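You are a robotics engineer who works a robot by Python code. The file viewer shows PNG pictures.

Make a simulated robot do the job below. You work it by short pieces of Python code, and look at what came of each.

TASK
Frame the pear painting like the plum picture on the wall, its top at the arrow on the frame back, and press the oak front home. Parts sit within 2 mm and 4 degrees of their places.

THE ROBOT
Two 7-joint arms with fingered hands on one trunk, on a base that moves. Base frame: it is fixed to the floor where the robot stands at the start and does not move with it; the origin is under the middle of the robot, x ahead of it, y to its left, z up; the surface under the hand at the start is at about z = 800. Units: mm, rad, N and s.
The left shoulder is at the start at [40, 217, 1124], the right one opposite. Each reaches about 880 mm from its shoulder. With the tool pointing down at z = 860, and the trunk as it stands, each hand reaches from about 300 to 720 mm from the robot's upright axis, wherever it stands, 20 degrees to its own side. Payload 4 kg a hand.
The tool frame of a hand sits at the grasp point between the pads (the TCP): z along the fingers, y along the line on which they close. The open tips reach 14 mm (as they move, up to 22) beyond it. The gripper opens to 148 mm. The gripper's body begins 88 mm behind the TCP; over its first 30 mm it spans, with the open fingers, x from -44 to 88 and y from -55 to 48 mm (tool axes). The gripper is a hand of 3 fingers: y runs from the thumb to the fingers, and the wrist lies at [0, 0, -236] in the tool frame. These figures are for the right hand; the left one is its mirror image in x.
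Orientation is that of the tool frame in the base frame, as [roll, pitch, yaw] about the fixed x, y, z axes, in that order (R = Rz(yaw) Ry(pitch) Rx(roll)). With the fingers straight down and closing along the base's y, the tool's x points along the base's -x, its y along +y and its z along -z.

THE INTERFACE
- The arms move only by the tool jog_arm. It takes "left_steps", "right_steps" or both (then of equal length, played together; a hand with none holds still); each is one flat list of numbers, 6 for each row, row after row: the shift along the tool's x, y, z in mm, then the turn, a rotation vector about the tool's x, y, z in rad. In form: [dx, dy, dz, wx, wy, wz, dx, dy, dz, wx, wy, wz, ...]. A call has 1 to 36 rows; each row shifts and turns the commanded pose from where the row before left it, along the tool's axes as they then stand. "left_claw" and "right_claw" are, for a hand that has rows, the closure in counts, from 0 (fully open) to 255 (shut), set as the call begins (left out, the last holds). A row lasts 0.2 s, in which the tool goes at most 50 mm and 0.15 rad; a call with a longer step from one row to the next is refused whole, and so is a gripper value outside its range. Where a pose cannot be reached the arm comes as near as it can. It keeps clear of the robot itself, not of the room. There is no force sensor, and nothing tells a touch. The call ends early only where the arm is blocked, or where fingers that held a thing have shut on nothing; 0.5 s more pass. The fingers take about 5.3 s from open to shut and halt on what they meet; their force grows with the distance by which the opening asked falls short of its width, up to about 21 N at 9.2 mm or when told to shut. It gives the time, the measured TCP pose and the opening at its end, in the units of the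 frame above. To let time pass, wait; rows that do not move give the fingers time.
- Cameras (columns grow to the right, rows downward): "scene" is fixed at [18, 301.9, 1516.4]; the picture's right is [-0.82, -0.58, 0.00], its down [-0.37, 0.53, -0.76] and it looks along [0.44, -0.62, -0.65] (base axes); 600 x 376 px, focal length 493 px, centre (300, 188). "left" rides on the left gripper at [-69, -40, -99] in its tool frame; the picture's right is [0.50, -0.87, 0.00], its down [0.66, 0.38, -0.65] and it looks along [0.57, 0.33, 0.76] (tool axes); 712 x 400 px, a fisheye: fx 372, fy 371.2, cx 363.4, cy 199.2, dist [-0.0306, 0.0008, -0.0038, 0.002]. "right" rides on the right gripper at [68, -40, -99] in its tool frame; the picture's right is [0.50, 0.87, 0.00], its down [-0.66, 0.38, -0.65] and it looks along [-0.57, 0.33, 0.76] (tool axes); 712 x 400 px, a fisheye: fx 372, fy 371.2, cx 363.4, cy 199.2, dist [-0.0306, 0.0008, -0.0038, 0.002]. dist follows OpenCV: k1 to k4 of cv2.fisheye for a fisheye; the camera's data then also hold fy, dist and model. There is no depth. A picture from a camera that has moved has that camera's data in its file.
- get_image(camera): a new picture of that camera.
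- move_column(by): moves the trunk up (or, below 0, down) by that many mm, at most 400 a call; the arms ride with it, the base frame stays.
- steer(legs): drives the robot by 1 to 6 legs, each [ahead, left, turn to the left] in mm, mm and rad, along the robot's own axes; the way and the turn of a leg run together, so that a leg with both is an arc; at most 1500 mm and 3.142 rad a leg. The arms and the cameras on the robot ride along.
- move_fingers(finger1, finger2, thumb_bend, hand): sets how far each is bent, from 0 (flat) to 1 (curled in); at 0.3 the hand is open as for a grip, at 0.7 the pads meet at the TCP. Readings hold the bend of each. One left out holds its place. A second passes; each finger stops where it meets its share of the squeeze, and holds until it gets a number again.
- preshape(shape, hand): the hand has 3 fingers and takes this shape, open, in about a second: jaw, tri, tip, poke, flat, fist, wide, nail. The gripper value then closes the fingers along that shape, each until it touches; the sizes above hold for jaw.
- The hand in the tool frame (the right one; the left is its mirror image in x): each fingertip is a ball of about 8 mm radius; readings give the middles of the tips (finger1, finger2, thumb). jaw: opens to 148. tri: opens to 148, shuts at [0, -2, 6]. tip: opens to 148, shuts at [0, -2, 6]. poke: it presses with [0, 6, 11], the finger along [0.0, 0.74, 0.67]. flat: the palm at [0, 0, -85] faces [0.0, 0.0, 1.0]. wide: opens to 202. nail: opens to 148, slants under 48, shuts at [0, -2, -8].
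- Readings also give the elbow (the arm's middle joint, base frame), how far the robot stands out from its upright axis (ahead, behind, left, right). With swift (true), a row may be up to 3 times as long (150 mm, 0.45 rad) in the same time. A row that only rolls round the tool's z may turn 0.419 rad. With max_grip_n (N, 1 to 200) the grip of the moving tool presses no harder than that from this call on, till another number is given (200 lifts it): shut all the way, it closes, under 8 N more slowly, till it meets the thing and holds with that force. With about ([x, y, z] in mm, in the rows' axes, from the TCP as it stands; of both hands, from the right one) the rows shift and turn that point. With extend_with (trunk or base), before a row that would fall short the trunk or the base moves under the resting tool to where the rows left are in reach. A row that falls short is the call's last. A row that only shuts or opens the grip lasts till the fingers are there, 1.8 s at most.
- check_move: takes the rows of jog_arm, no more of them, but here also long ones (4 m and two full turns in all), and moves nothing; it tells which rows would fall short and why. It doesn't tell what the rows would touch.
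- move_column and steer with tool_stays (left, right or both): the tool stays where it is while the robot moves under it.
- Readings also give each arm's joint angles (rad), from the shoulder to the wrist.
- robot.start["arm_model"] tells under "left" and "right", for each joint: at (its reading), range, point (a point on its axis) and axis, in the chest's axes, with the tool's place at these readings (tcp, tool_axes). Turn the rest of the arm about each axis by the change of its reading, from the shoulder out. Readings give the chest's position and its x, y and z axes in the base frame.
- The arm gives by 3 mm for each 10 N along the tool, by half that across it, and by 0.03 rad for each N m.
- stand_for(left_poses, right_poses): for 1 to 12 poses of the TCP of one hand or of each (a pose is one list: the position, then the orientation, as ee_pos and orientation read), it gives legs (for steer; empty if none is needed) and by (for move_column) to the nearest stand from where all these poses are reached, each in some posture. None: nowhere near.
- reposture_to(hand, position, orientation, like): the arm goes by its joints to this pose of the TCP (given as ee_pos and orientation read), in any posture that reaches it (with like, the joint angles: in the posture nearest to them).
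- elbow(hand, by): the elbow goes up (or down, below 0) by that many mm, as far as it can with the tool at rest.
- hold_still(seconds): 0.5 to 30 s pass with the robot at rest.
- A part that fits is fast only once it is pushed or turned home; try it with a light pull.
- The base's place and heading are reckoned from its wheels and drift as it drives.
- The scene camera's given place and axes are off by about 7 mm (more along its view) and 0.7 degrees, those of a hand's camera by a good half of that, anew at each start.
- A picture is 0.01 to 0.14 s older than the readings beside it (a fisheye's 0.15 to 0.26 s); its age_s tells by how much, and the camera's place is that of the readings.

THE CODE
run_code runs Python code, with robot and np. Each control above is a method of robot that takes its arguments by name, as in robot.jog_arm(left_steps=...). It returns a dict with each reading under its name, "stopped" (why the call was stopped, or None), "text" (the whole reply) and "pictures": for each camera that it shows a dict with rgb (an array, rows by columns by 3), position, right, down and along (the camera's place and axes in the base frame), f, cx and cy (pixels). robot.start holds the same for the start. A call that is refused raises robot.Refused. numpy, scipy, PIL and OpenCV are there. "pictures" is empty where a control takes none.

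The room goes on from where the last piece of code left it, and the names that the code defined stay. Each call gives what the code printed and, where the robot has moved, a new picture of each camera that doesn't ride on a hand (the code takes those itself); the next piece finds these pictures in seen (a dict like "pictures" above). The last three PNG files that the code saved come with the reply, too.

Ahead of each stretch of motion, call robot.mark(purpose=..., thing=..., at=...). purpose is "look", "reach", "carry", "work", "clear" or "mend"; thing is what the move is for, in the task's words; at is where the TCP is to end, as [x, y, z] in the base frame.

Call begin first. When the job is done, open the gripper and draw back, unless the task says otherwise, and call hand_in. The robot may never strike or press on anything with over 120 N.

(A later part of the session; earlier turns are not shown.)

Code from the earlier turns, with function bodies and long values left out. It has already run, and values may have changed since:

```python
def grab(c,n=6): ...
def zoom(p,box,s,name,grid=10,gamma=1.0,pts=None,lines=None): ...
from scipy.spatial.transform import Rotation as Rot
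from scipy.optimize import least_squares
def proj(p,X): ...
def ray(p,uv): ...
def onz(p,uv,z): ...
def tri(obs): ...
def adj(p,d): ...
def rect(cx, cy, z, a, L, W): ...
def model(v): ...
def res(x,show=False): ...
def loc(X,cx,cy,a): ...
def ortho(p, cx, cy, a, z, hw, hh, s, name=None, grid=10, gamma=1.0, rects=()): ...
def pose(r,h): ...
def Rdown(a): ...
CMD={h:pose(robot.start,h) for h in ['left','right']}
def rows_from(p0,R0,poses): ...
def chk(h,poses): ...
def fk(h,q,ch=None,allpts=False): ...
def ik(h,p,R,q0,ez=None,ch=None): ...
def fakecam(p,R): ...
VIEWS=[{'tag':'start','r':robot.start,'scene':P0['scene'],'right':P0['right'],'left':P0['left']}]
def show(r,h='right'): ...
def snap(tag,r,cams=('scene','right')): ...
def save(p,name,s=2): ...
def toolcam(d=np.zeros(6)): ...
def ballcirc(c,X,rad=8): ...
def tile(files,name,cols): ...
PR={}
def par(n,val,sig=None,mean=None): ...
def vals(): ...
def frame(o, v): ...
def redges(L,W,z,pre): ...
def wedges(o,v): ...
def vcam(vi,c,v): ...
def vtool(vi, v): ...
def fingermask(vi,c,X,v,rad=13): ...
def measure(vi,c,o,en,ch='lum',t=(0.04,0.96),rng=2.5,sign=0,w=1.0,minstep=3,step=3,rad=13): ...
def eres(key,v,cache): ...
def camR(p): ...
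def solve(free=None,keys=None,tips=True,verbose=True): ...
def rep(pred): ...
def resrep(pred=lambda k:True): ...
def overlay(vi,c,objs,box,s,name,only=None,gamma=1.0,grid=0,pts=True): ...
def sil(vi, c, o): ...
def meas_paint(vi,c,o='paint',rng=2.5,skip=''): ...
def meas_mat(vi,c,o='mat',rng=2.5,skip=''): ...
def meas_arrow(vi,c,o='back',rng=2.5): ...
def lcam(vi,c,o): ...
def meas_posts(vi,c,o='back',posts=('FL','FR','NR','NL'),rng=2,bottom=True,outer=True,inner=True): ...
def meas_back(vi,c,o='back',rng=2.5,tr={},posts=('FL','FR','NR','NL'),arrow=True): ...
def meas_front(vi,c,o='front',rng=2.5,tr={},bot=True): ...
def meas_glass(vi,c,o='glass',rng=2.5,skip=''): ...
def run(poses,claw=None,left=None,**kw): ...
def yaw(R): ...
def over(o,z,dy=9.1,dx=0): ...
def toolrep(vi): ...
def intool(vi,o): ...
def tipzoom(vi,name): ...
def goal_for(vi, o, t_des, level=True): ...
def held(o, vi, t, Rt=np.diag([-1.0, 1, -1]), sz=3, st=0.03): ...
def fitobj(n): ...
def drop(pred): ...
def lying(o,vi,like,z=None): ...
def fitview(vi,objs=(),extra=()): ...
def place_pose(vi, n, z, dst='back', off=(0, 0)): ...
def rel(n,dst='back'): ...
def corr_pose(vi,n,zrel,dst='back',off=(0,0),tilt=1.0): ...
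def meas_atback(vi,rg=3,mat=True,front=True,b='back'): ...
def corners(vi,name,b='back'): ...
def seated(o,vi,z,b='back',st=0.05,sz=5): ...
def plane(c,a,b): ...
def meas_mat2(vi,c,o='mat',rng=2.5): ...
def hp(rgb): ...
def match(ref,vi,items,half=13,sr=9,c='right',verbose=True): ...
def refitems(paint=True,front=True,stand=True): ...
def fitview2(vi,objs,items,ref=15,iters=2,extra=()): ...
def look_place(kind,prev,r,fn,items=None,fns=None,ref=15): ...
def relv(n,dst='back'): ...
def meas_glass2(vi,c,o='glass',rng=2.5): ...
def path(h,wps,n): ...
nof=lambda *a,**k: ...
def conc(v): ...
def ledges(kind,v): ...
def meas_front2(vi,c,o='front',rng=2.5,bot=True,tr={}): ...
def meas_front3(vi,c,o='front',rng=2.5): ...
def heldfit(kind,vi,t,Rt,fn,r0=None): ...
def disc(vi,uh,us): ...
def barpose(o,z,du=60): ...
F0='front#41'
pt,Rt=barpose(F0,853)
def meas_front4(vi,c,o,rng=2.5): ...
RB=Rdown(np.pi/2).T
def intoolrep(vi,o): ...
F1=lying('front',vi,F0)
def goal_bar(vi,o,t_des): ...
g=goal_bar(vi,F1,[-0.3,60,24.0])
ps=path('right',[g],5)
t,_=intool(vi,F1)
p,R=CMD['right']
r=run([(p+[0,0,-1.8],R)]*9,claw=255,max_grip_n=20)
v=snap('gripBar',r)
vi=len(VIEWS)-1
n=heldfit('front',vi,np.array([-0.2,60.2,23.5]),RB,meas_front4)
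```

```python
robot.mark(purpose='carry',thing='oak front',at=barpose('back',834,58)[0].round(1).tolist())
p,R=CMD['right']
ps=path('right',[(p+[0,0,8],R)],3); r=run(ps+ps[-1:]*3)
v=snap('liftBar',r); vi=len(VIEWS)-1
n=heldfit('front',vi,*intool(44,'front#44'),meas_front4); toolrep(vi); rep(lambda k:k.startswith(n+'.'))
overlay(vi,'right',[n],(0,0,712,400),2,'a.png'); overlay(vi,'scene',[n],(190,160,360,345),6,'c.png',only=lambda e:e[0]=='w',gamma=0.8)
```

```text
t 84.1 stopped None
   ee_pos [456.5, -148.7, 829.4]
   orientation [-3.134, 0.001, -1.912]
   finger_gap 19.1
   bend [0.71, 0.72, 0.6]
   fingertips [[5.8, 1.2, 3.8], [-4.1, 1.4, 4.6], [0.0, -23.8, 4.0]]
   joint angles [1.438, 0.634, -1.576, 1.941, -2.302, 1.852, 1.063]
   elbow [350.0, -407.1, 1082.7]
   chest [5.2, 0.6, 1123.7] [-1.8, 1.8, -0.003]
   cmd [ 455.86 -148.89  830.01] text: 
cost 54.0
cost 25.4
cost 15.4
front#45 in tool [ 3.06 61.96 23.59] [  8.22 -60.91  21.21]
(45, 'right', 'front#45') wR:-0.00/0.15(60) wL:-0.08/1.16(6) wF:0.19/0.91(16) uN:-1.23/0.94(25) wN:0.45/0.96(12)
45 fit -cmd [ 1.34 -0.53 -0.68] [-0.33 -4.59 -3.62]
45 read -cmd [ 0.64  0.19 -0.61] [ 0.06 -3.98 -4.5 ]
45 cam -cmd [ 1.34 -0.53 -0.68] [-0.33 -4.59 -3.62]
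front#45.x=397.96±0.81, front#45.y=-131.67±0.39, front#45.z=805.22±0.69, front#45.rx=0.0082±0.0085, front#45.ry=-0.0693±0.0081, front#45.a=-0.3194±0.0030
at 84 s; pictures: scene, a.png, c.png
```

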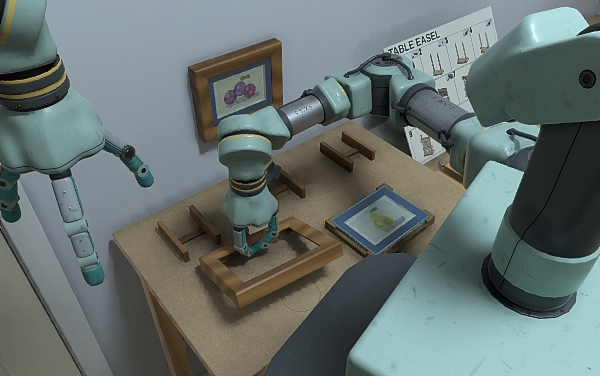

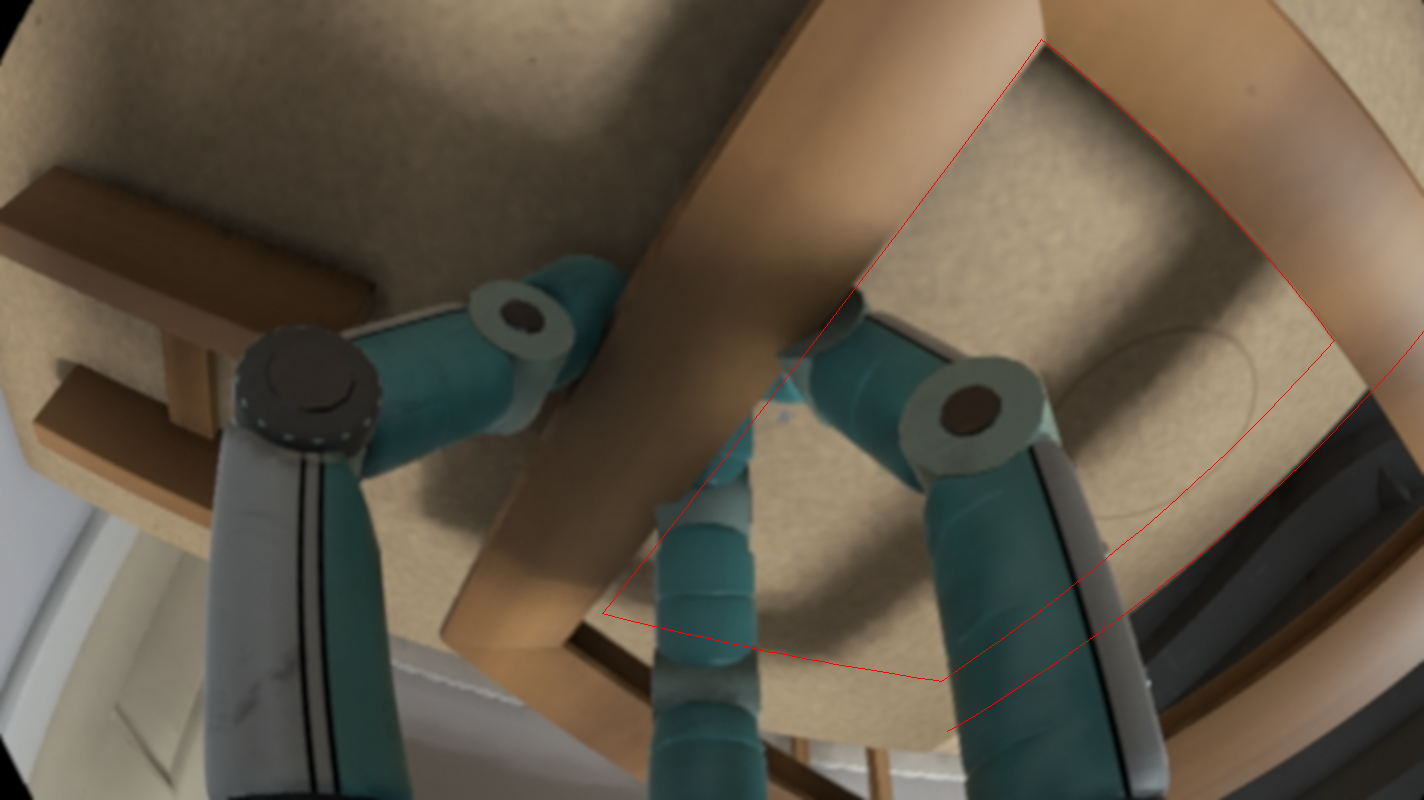

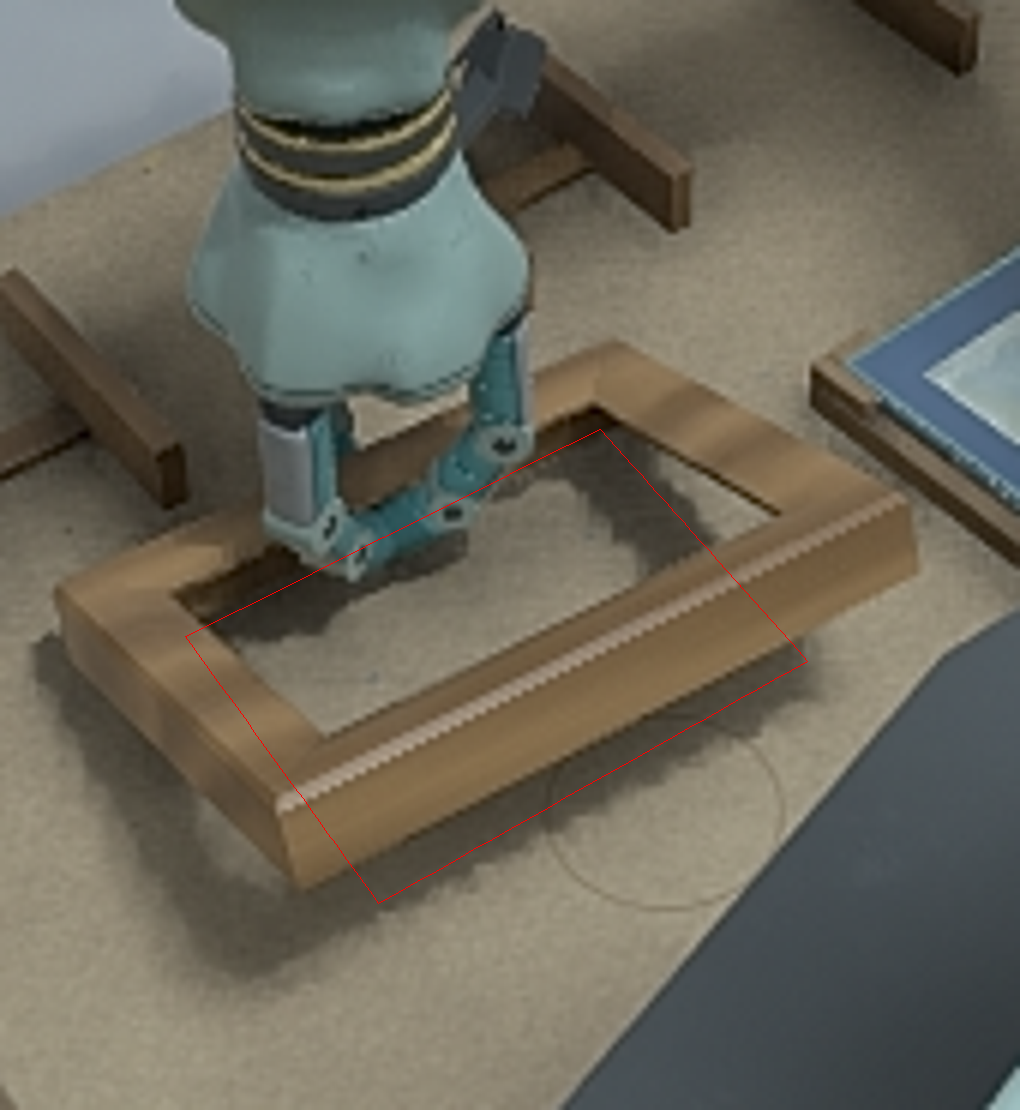

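```python
drop(lambda k:k[0] in(44,45))
v=snap('tilted',r); vi=len(VIEWS)-1
def ptfit(vi,n,pts):
    names_=[k for k in PR if k.startswith(n+'.')]; base=vals()
    def f(x):
        v=dict(base); v.update(zip(names_,x)); p,R=frame(n,v)
        return np.concatenate([proj(vcam(vi,c,v),p+R@np.array(X,float))[0]-uv for c,X,uv in pts])
    s=least_squares(f,[base[k] for k in names_],x_scale='jac')
    for k,x in zip(names_,s.x): PR[k][0]=PR[k][1]=float(x)
    print('ptfit',s.fun)
n=held('front',vi,np.array([0,58,0.]),RB)
S6=lambda X,Y:(190+X/6-0.5,160+Y/6-0.5)
ptfit(vi,n,[('right',(54,-74,21.3),(523,22)),('right',(54,74,21.3),(282,322)),('scene',(54,74,21.3),S6(172,596)),('scene',(54,-74,21.3),S6(597,403)),('scene',(-80,100,0),S6(300,892)),('scene',(-80,-100,0),S6(920,570)),('scene',(-80,100,24),S6(277,815))])
for rg in(5,2): meas_front4(vi,'right',n,rg); fitobj(n)
resrep(lambda k:k[2]==n); intoolrep(vi,n); rep(lambda k:k.startswith(n+'.'))
def lowrep(vi,n):
    v=vals(); p,R=frame(n,v); print('corner heights FL FR NR NL',(p+np.array([[80,100,0],[80,-100,0],[-80,-100,0],[-80,100,0]])@R.T)[:,2]-v['zt'])
    t,Rt=intool(vi,n); print('tips in front frame',((np.array(VIEWS[vi]['r']['right_fingertips'])-t)@Rt).round(1).tolist())
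lowrep(vi,n); lowrep(44,'front#44')
overlay(vi,'right',[n],(0,0,712,400),2,'a.png'); overlay(vi,'scene',[n],(190,160,360,345),6,'c.png',only=lambda e:e[0] in'wb',gamma=0.8)
```

```text
ptfit [ 0.1   0.07 -0.03 -0.19 -0.73 -0.03 -0.79 -0.1   0.15 -0.08  0.45  0.22  0.3  -0.26]
cost 1.7
cost 1.3
(46, 'right', 'front#46') wF:0.08/0.26(21) wR:0.08/0.18(51) wN:0.08/0.07(17) tF:-0.02/0.20(16) tR:-0.12/0.16(12) uN:-0.14/0.10(14) uL:-0.02/0.22(14)
front#46 in tool [  0.91  61.11 -11.96] [ 26.77 386.7   -7.86]
front#46.x=399.20±0.12, front#46.y=-129.86±0.07, front#46.z=840.78±0.11, front#46.rx=0.0275±0.0028, front#46.ry=0.3785±0.0031, front#46.a=-0.3427±0.0018
corner heights FL FR NR NL [15.45 10.34 69.46 74.57]
tips in front frame [[61.4, -4.5, 8.1], [61.5, 5.4, 7.0], [84.7, 1.6, 17.2]]
corner heights FL FR NR NL [1.01 1.04 1.35 1.32]
tips in front frame [[50.2, -10.0, 15.0], [51.0, 10.8, 15.1], [87.9, 1.6, 16.7]]
at 84 s; pictures: a.png, c.png
```

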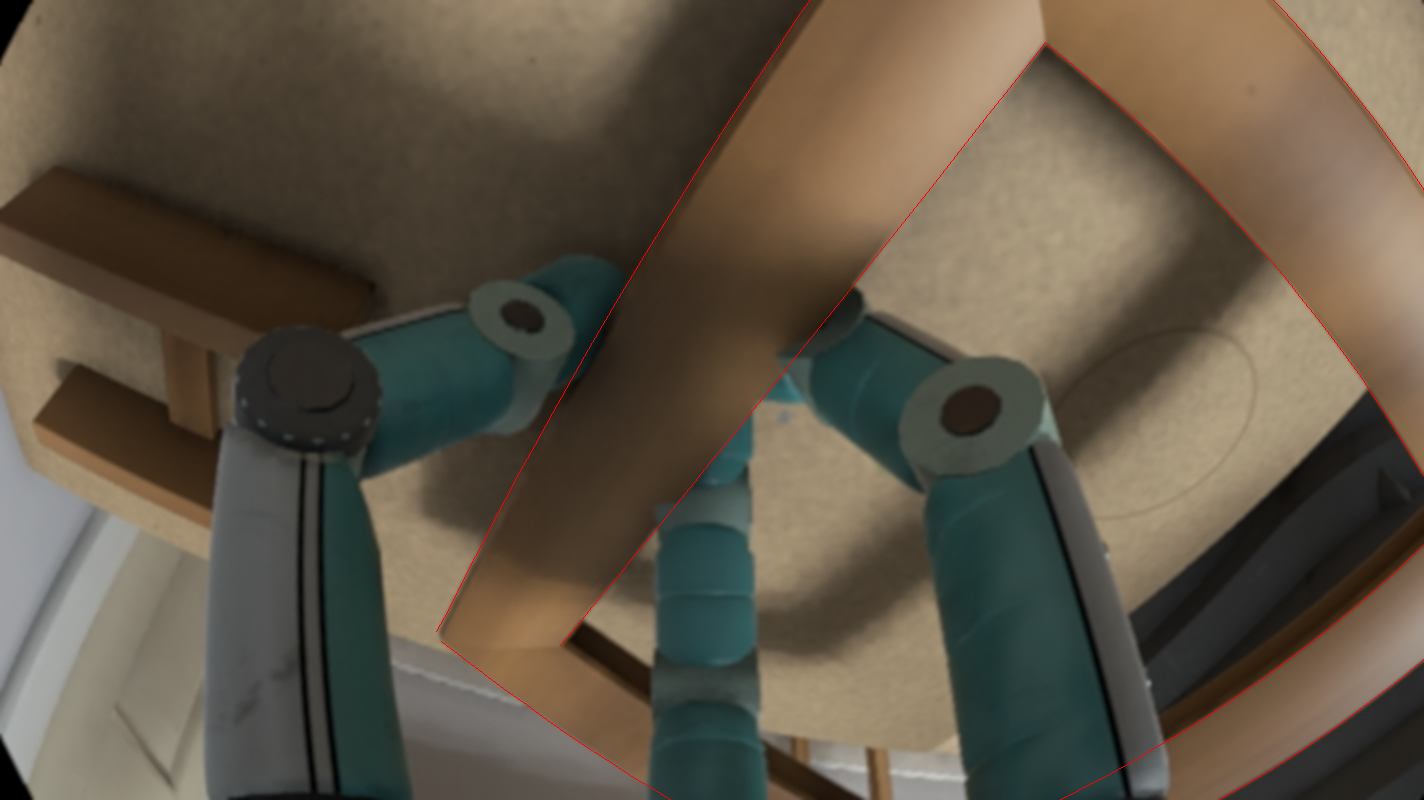

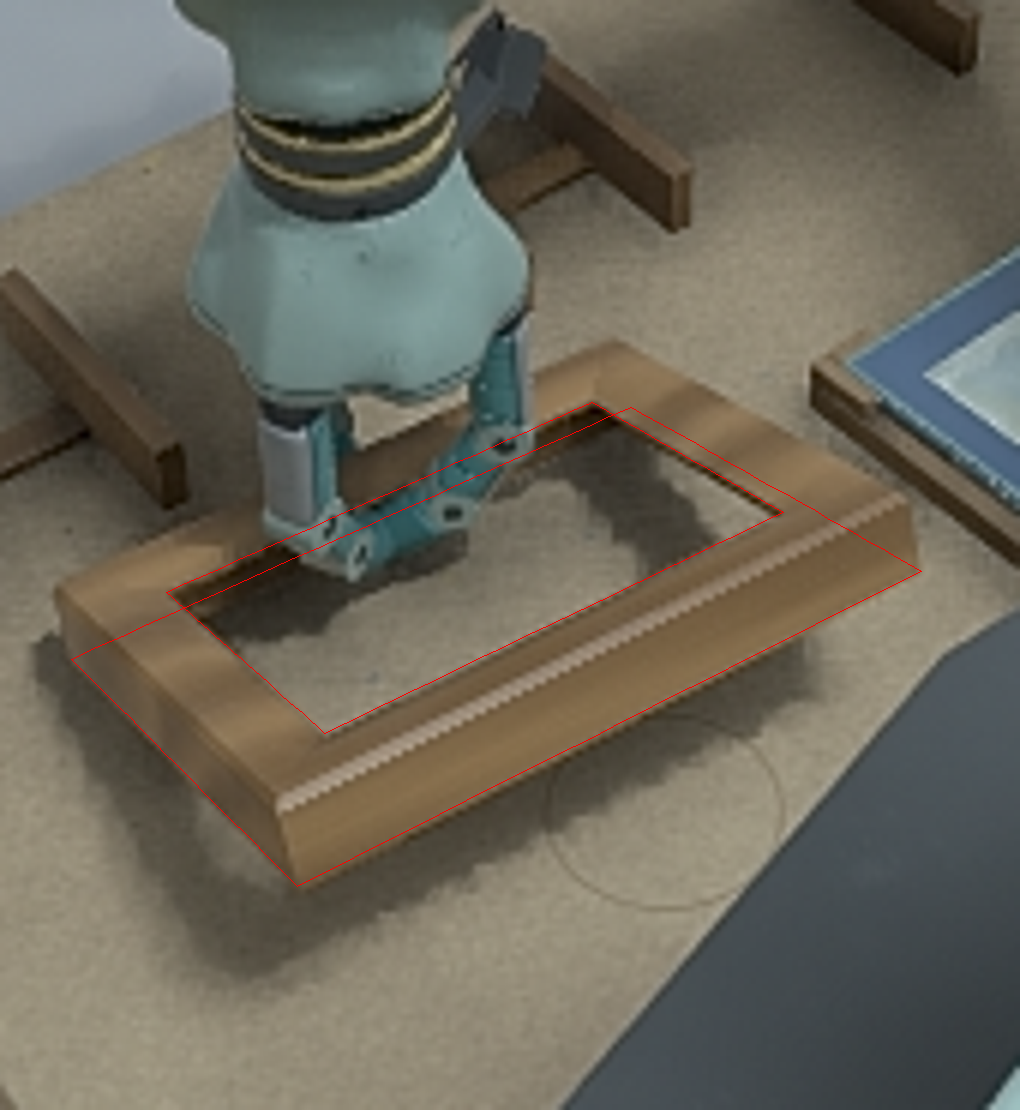

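```python
vi=46; n='front#46'; v=vals()
for s,x in zip('xya',[v[n+'.x']-2,v[n+'.y']+0.7,v[n+'.a']]): par('front#t.'+s,x)
g=corr_pose(vi,n,1.8,dst='front#t'); print(g[0],CMD['right'][0])
p,R=CMD['right']
ps=path('right',[(g[0]+[0,0,8],g[1])],7); ps=ps+ps[-1:]*2
print(robot.check_move(right_steps=rows_from(*CMD['right'],ps+[g]))['text'])
robot.mark(purpose='mend',thing='oak front',at=g[0].round(1).tolist())
r=run(ps)
v=snap('level',r); vi=len(VIEWS)-1
n=heldfit('front',vi,*intool(46,'front#46'),meas_front4); toolrep(vi); lowrep(vi,n)
overlay(vi,'right',[n],(0,0,712,400),2,'a.png'); overlay(vi,'scene',[n],(190,160,360,345),6,'c.png',only=lambda e:e[0] in'wb',gamma=0.8)
```

```text
[ 453.88 -147.85  812.75] [ 455.86 -148.89  830.01]
every row is in reach
right fingertips at the last pose, as now bent (base frame): [[453.0, -154.0, 808.0], [456.0, -145.0, 807.0], [476.0, -156.0, 817.0]]
t 86.1 stopped None
   ee_pos [454.8, -149.6, 819.8]
   orientation [-2.761, -0.029, -1.91]
   finger_gap 19.0
   bend [0.71, 0.72, 0.6]
   fingertips [[5.8, 1.2, 3.8], [-4.1, 1.4, 4.6], [0.0, -23.8, 4.0]]
   joint angles [1.524, 0.562, -1.822, 2.194, -2.714, 1.901, 1.417]
   elbow [362.9, -386.6, 1101.9]
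   chest [4.8, 0.1, 1122.9] [-1.8, 1.8, -0.003]
   cmd [ 453.88 -147.85  820.75] text: 
cost 1.2
cost 1.2
cost 1.2
front#47 in tool [  0.91  61.18 -11.86] [ 24.29 383.47  -7.67]
(47, 'right', 'front#47') wF:0.05/0.20(19) wR:0.02/0.15(51) wN:0.10/0.04(16) tF:-0.07/0.18(16) tR:-0.14/0.05(12) uN:-0.06/0.06(13) uL:0.29/0.21(14) wL:-0.18/0.02(2)
47 fit -cmd [ 0.27 -0.82 -1.13] [ 0.89  1.68 -3.35]
47 read -cmd [ 0.92 -1.75 -0.95] [ 1.53  1.13 -1.98]
47 cam -cmd [ 0.27 -0.82 -1.13] [ 0.89  1.68 -3.35]
corner heights FL FR NR NL [ 8.91  9.84 10.34  9.41]
tips in front frame [[61.5, -4.5, 8.0], [61.6, 5.4, 7.0], [84.7, 1.6, 17.1]]
at 86 s; pictures: scene, a.png, c.png
```

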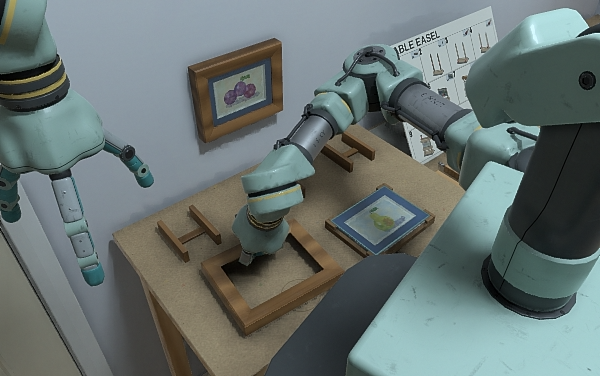

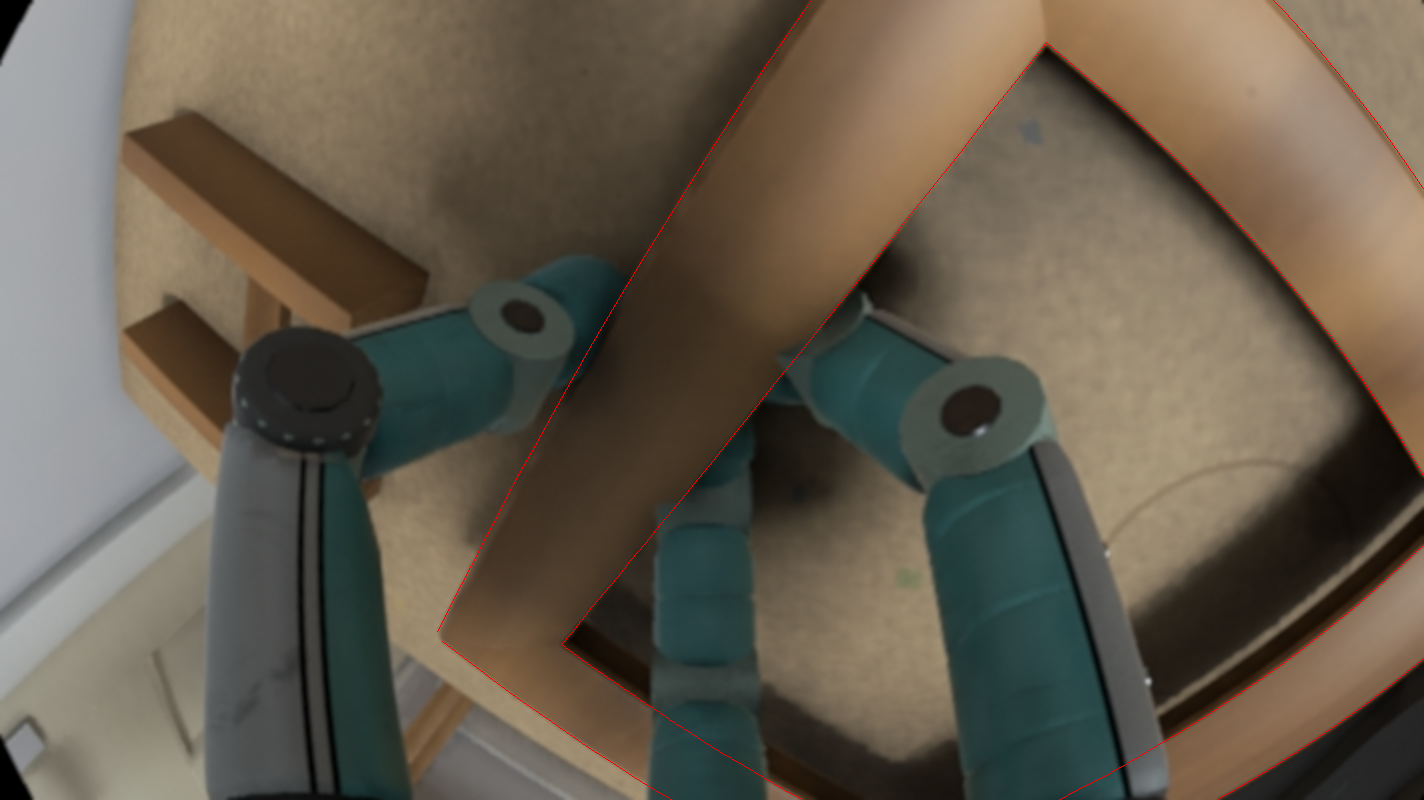

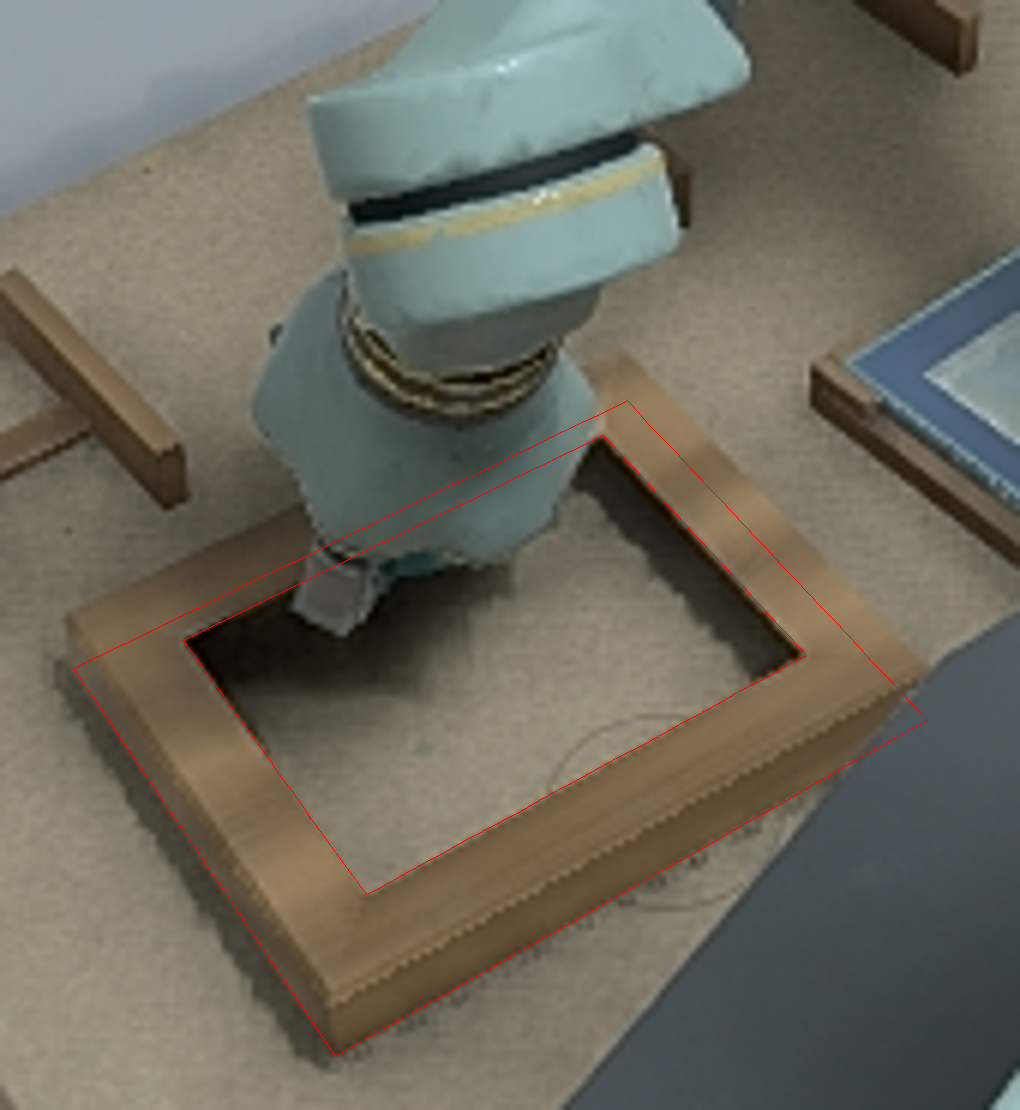

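```python
p,R=CMD['right']
r=run(path('right',[(p+[0,0,-7.8],R)],3))
p,R=CMD['right']; a=vals()['front#47.a']; U=np.array([np.cos(a),np.sin(a),0])
ps=[(p+[0,0,6*s]+U*1.0*s,R) for s in np.linspace(1/6,1,6)]
r=run(ps+ps[-1:],claw=205)
v=snap('down1',r); vi=len(VIEWS)-1; vcam(vi,'right',vals())
F2=lying('front',vi,'front#47')
for rg in(12,6,2): meas_front4(vi,'right',F2,rg); fitview(vi,[F2])
resrep(lambda k:k[0]==vi); rep(lambda k:k.startswith(F2+'.')); toolrep(vi); lowrep(vi,F2)
overlay(vi,'right',[F2],(0,0,712,400),2,'a.png'); overlay(vi,'scene',[F2],(190,160,360,345),6,'c.png',only=lambda e:e[0] in'wb',gamma=0.8)
```

```text
t 87.0 stopped None
   ee_pos [453.7, -148.4, 813.4]
   orientation [-2.761, -0.029, -1.91]
   finger_gap 19.0
   bend [0.71, 0.72, 0.6]
   fingertips [[5.8, 1.2, 3.8], [-4.0, 0.0, 4.0], [-0.1, -24.4, 3.3]]
   joint angles [1.511, 0.559, -1.827, 2.192, -2.728, 1.897, 1.424]
   elbow [362.4, -386.3, 1099.5]
   chest [4.7, 0.1, 1122.9] [-1.8, 1.8, -0.003]
   cmd [ 453.88 -147.85  812.95] text: 
t 88.9 stopped None
   ee_pos [454.3, -148.9, 821.7]
   orientation [-2.762, -0.029, -1.91]
   finger_gap 40.1
   bend [0.57, 0.58, 0.6]
   fingertips [[28.5, 16.8, 7.2], [-27.6, 14.5, 7.3], [0.3, -28.1, 6.0]]
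   joint angles [1.525, 0.562, -1.815, 2.194, -2.707, 1.901, 1.412]
   elbow [361.6, -386.1, 1102.2]
   chest [3.1, -0.3, 1123.2] [-1.8, 1.8, -0.003]
   cmd [ 454.82 -148.19  818.95] text: 
cost 16.1
cost 2.1
cost 2.1
(48, 'right', 'front#48') wF:0.14/0.19(37) wR:0.05/0.16(58) wN:0.05/0.02(17) tF:-0.19/0.25(35) tR:-0.18/0.10(16) uN:0.17/0.11(14) uL:0.14/0.16(17) wL:-0.07/0.06(13)
front#48.x=395.31±0.66, front#48.y=-130.14±0.65, front#48.a=-0.3412±0.0029
48 fit -cmd [-0.17 -0.44  2.24] [ 3.07  2.21 -2.88]
48 read -cmd [-0.52 -0.71  2.75] [ 1.86  2.08 -2.01]
48 cam -cmd [-0.29 -0.31  2.75] [ 4.31  3.37 -2.88]
corner heights FL FR NR NL [0. 0. 0. 0.]
tips in front frame [[49.2, -26.4, 10.8], [51.3, 29.7, 9.9], [90.4, 2.3, 27.7]]
at 89 s; pictures: scene, a.png, c.png
```

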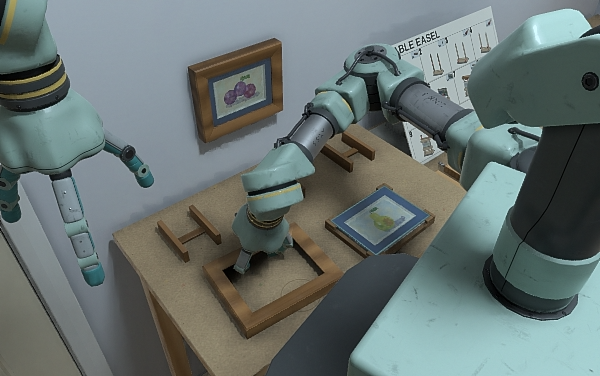

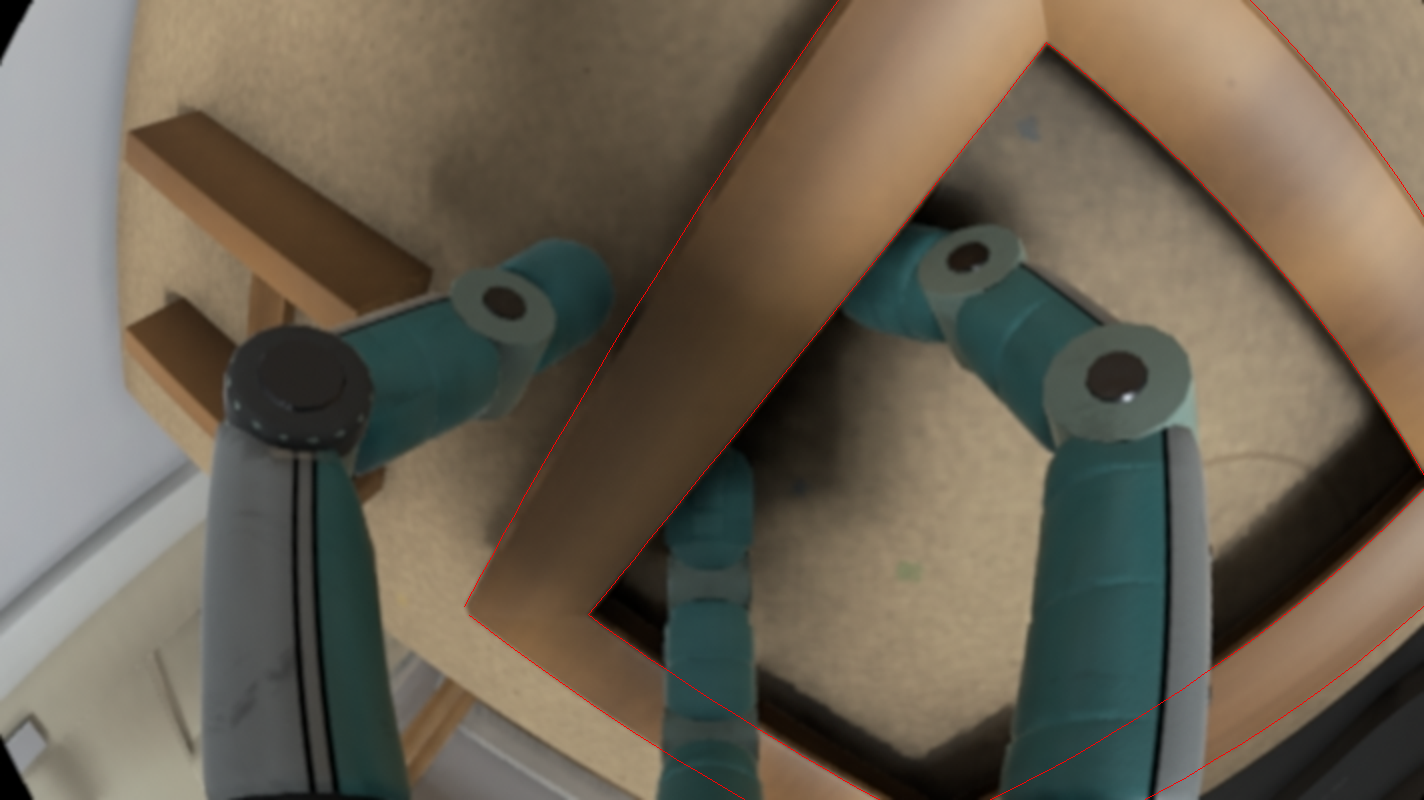

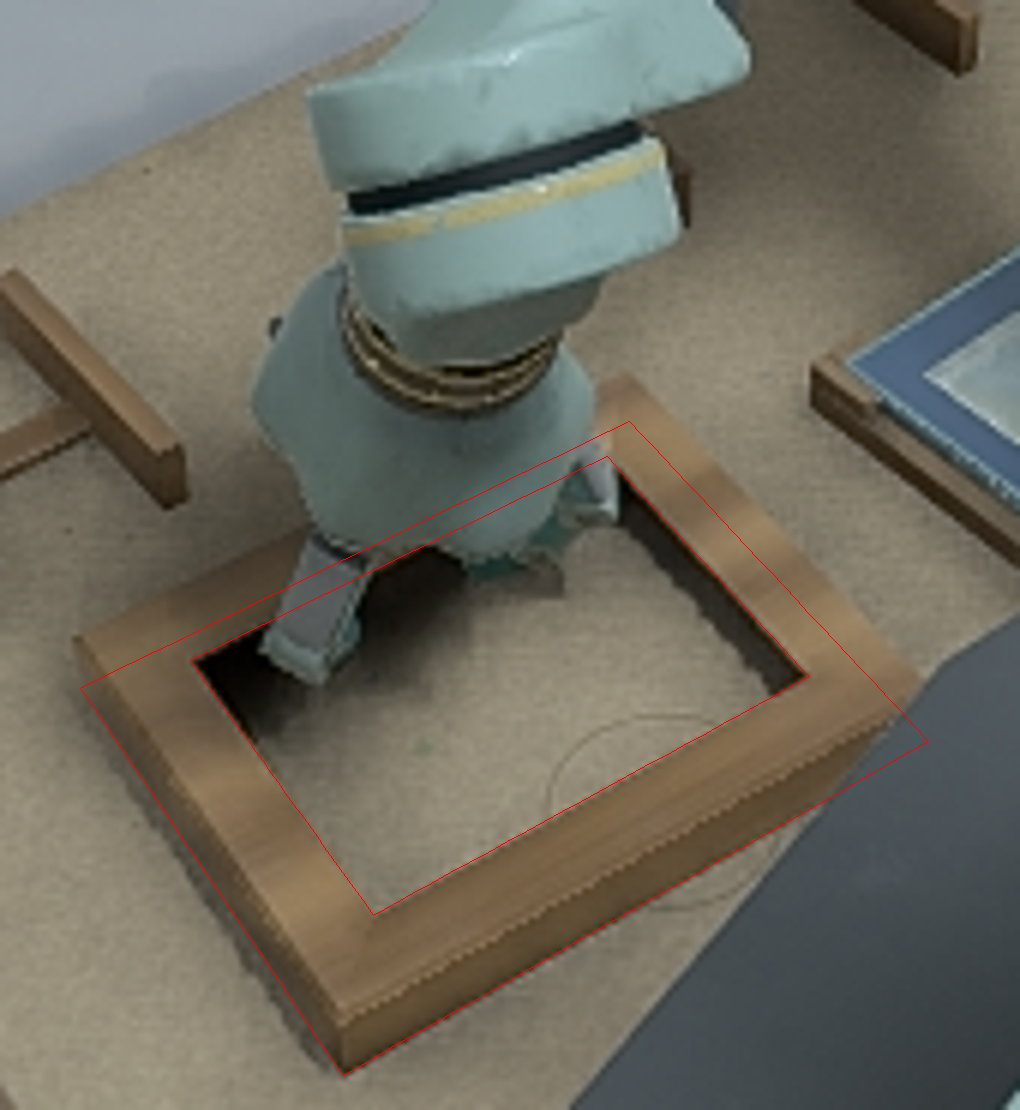

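```python
drop(lambda k:k[0] in(46,47))
v=vals(); pt,Rt=barpose(F2,v['zt']+24.4+0.8,60); pt=pt+[0,0.5,0]
robot.mark(purpose='mend',thing='oak front',at=pt.round(1).tolist())
ps=path('right',[(pt,Rt)],8); r=run(ps+ps[-1:]*2,claw=186,max_grip_n=16)
v=snap('preBar2',r); vi=len(VIEWS)-1; vcam(vi,'right',vals())
F3=lying('front',vi,F2)
for i in range(6): PR[f'v{vi}right.{i}'][2]*=2
for rg in(10,5,2): meas_front4(vi,'right',F3,rg); meas_front4(vi,'scene',F3,rg); fitview(vi,[F3])
resrep(lambda k:k[0]==vi); rep(lambda k:k.startswith(F3+'.')); toolrep(vi); intoolrep(vi,F3); lowrep(vi,F3)
overlay(vi,'right',[F3],(0,0,712,400),2,'a.png')
```

```text
t 91.1 stopped None
   ee_pos [451.7, -149.2, 822.7]
   orientation [-3.136, 0.0, -1.914]
   finger_gap 54.0
   bend [0.55, 0.55, 0.56]
   fingertips [[31.0, 18.1, 6.4], [-30.3, 18.6, 6.1], [0.4, -34.7, 6.2]]
   joint angles [1.468, 0.639, -1.639, 1.955, -2.262, 1.789, 1.112]
   elbow [351.2, -411.3, 1092.7]
   chest [6.0, -0.6, 1122.7] [-1.8, 1.8, -0.003]
   cmd [ 451.86 -149.71  823.53] text: 
cost 6.6
cost 5.3
cost 5.3
(49, 'right', 'front#49') wF:0.02/0.29(46) wR:0.04/0.15(60) wN:0.11/0.13(15) wL:-0.06/0.08(24) tR:-0.20/0.13(38) uN:-0.09/0.10(25) uL:0.02/0.12(38)
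(49, 'scene', 'front#49') wF:-0.14/0.58(10) wR:-0.11/0.12(14) wN:-0.11/0.09(24) wL:-0.08/0.08(15)
front#49.x=394.53±0.27, front#49.y=-129.99±0.25, front#49.a=-0.3422±0.0036
49 fit -cmd [ 0.08 -0.48 -0.7 ] [-1.91 -5.81 -2.06]
49 read -cmd [-0.16  0.51 -0.83] [-1.88 -5.27 -2.  ]
49 cam -cmd [-0.41 -0.65 -1.18] [-3.69 -4.81 -2.56]
front#49 in tool [ 0.3  61.   24.13] [-0.14  6.11  1.03]
corner heights FL FR NR NL [0. 0. 0. 0.]
tips in front frame [[42.8, -30.7, 18.0], [42.3, 30.6, 18.3], [95.6, -0.2, 18.5]]
at 91 s; pictures: scene, a.png
```

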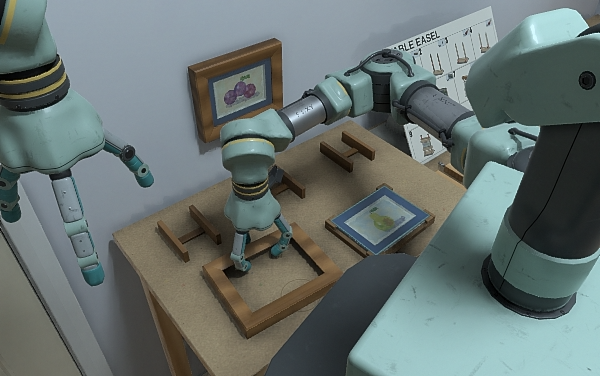

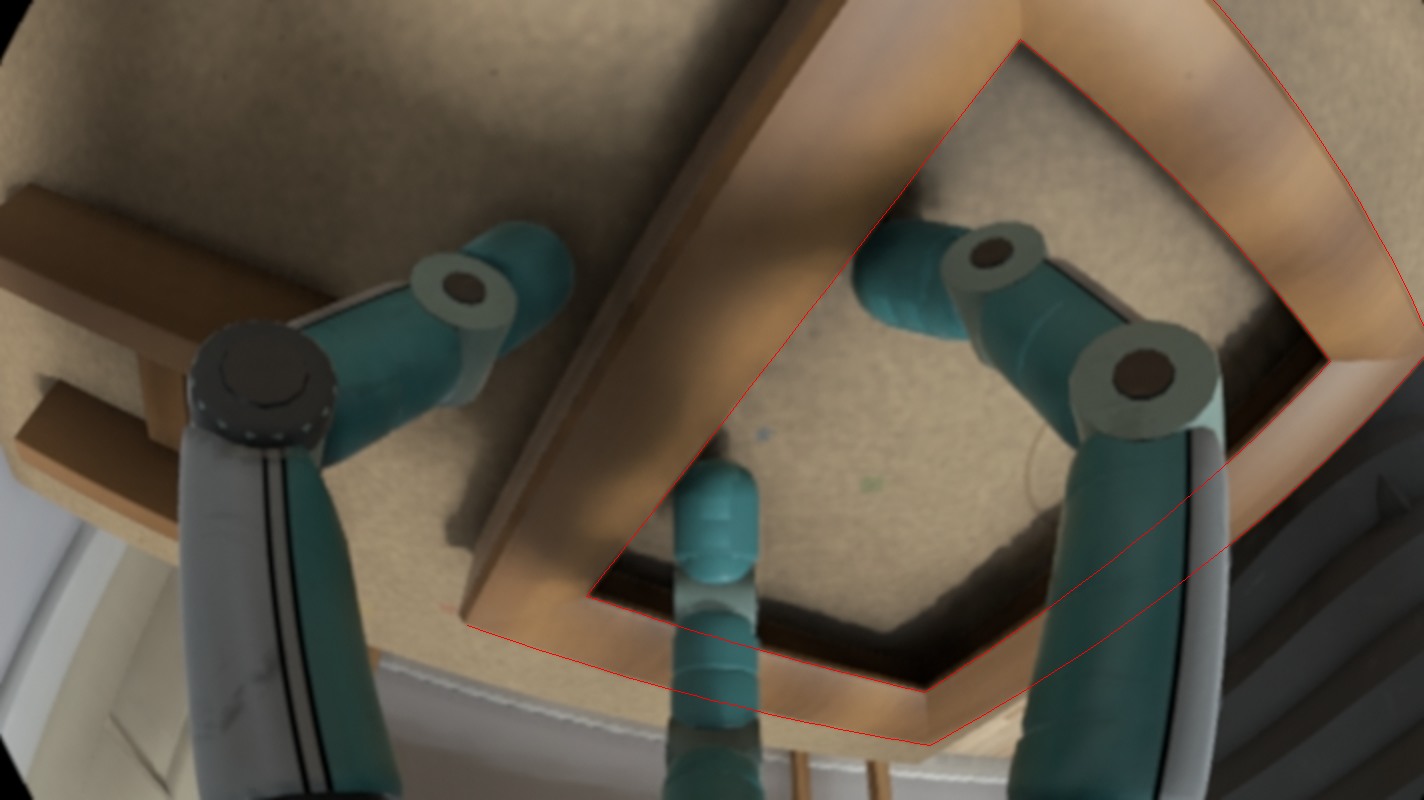

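```python
r=run([CMD['right']]*3,claw=214,max_grip_n=16)
v=snap('gripBar2',r); vi=len(VIEWS)-1
n=heldfit('front',vi,*intool(49,F3),meas_front4); toolrep(vi); lowrep(vi,n); ip=intool(vi,n)
if abs(Rot.from_matrix(RB.T@ip[1]).as_rotvec()[1])<0.05:
    robot.mark(purpose='carry',thing='oak front',at=barpose('back',834,60)[0].round(1).tolist())
    p,R=CMD['right']
    ps=path('right',[(p+[0,0,7],R)],3); r=run(ps+ps[-1:]*3)
    v=snap('liftBar2',r); vi=len(VIEWS)-1
    n=heldfit('front',vi,*ip,meas_front4); toolrep(vi); lowrep(vi,n)
overlay(vi,'right',[n],(0,0,712,400),2,'a.png'); overlay(vi,'scene',[n],(190,160,360,345),6,'c.png',only=lambda e:e[0] in'wb',gamma=0.8)
```

```text
t 93.2 stopped None
   ee_pos [451.6, -149.2, 822.7]
   orientation [-3.136, 0.0, -1.914]
   finger_gap 34.9
   bend [0.64, 0.65, 0.6]
   fingertips [[15.1, 11.3, 4.1], [-15.4, 10.8, 3.9], [-0.1, -26.7, 6.1]]
   joint angles [1.468, 0.639, -1.639, 1.955, -2.262, 1.789, 1.112]
   elbow [351.2, -411.3, 1092.7]
   chest [6.0, -0.6, 1122.7] [-1.8, 1.8, -0.003]
   cmd [ 451.86 -149.71  823.53] text: 
cost 6.0
cost 3.9
cost 1.6
front#50 in tool [ 0.71 59.7  24.21] [0.18 6.31 5.19]
(50, 'right', 'front#50') wF:0.01/0.41(31) wR:0.05/0.15(60) wN:0.12/0.19(22) wL:-0.04/0.07(21) tR:-0.22/0.12(38) uN:-0.07/0.09(28) uL:0.05/0.12(35)
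50 fit -cmd [-0.58 -0.7  -1.13] [-4.14 -5.45 -2.06]
50 read -cmd [-0.26  0.51 -0.83] [-1.88 -5.27 -2.  ]
50 cam -cmd [-0.58 -0.7  -1.13] [-4.14 -5.45 -2.06]
corner heights FL FR NR NL [-0.7  -0.32 -0.35 -0.73]
tips in front frame [[48.2, -14.6, 20.4], [48.8, 15.9, 20.6], [86.3, 0.4, 18.7]]
t 94.5 stopped None
   ee_pos [451.6, -150.4, 829.3]
   orientation [-3.134, -0.002, -1.913]
   finger_gap 36.0
   bend [0.65, 0.65, 0.6]
   fingertips [[16.3, 11.9, 3.0], [-13.7, 12.3, 3.1], [-0.1, -25.9, 5.4]]
   joint angles [1.48, 0.641, -1.635, 1.962, -2.257, 1.798, 1.112]
   elbow [348.9, -408.4, 1093.5]
   chest [6.1, -0.6, 1122.7] [-1.8, 1.8, -0.003]
   cmd [ 451.86 -149.71  830.53] text: 
cost 3.7
cost 5.2
cost 3.1
front#51 in tool [-0.28 59.37 26.8 ] [ -0.25 -33.97  -8.53]
(51, 'right', 'front#51') wF:0.03/0.30(28) wR:0.10/0.19(60) wN:0.11/0.18(20) wL:-0.05/0.08(18) tR:-0.27/0.15(44) uN:-0.07/0.11(27) uL:0.06/0.14(33)
51 fit -cmd [-0.91 -0.29 -1.06] [-2.02 -5.53 -1.69]
51 read -cmd [-0.26 -0.69 -1.23] [-4.43 -6.48 -0.99]
51 cam -cmd [-0.91 -0.29 -1.06] [-2.02 -5.53 -1.69]
corner heights FL FR NR NL [7.17 7.19 0.82 0.8 ]
tips in front frame [[48.4, -16.2, 22.2], [47.7, 13.8, 22.1], [85.9, 0.6, 18.5]]
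at 95 s; pictures: scene, a.png, c.png
```

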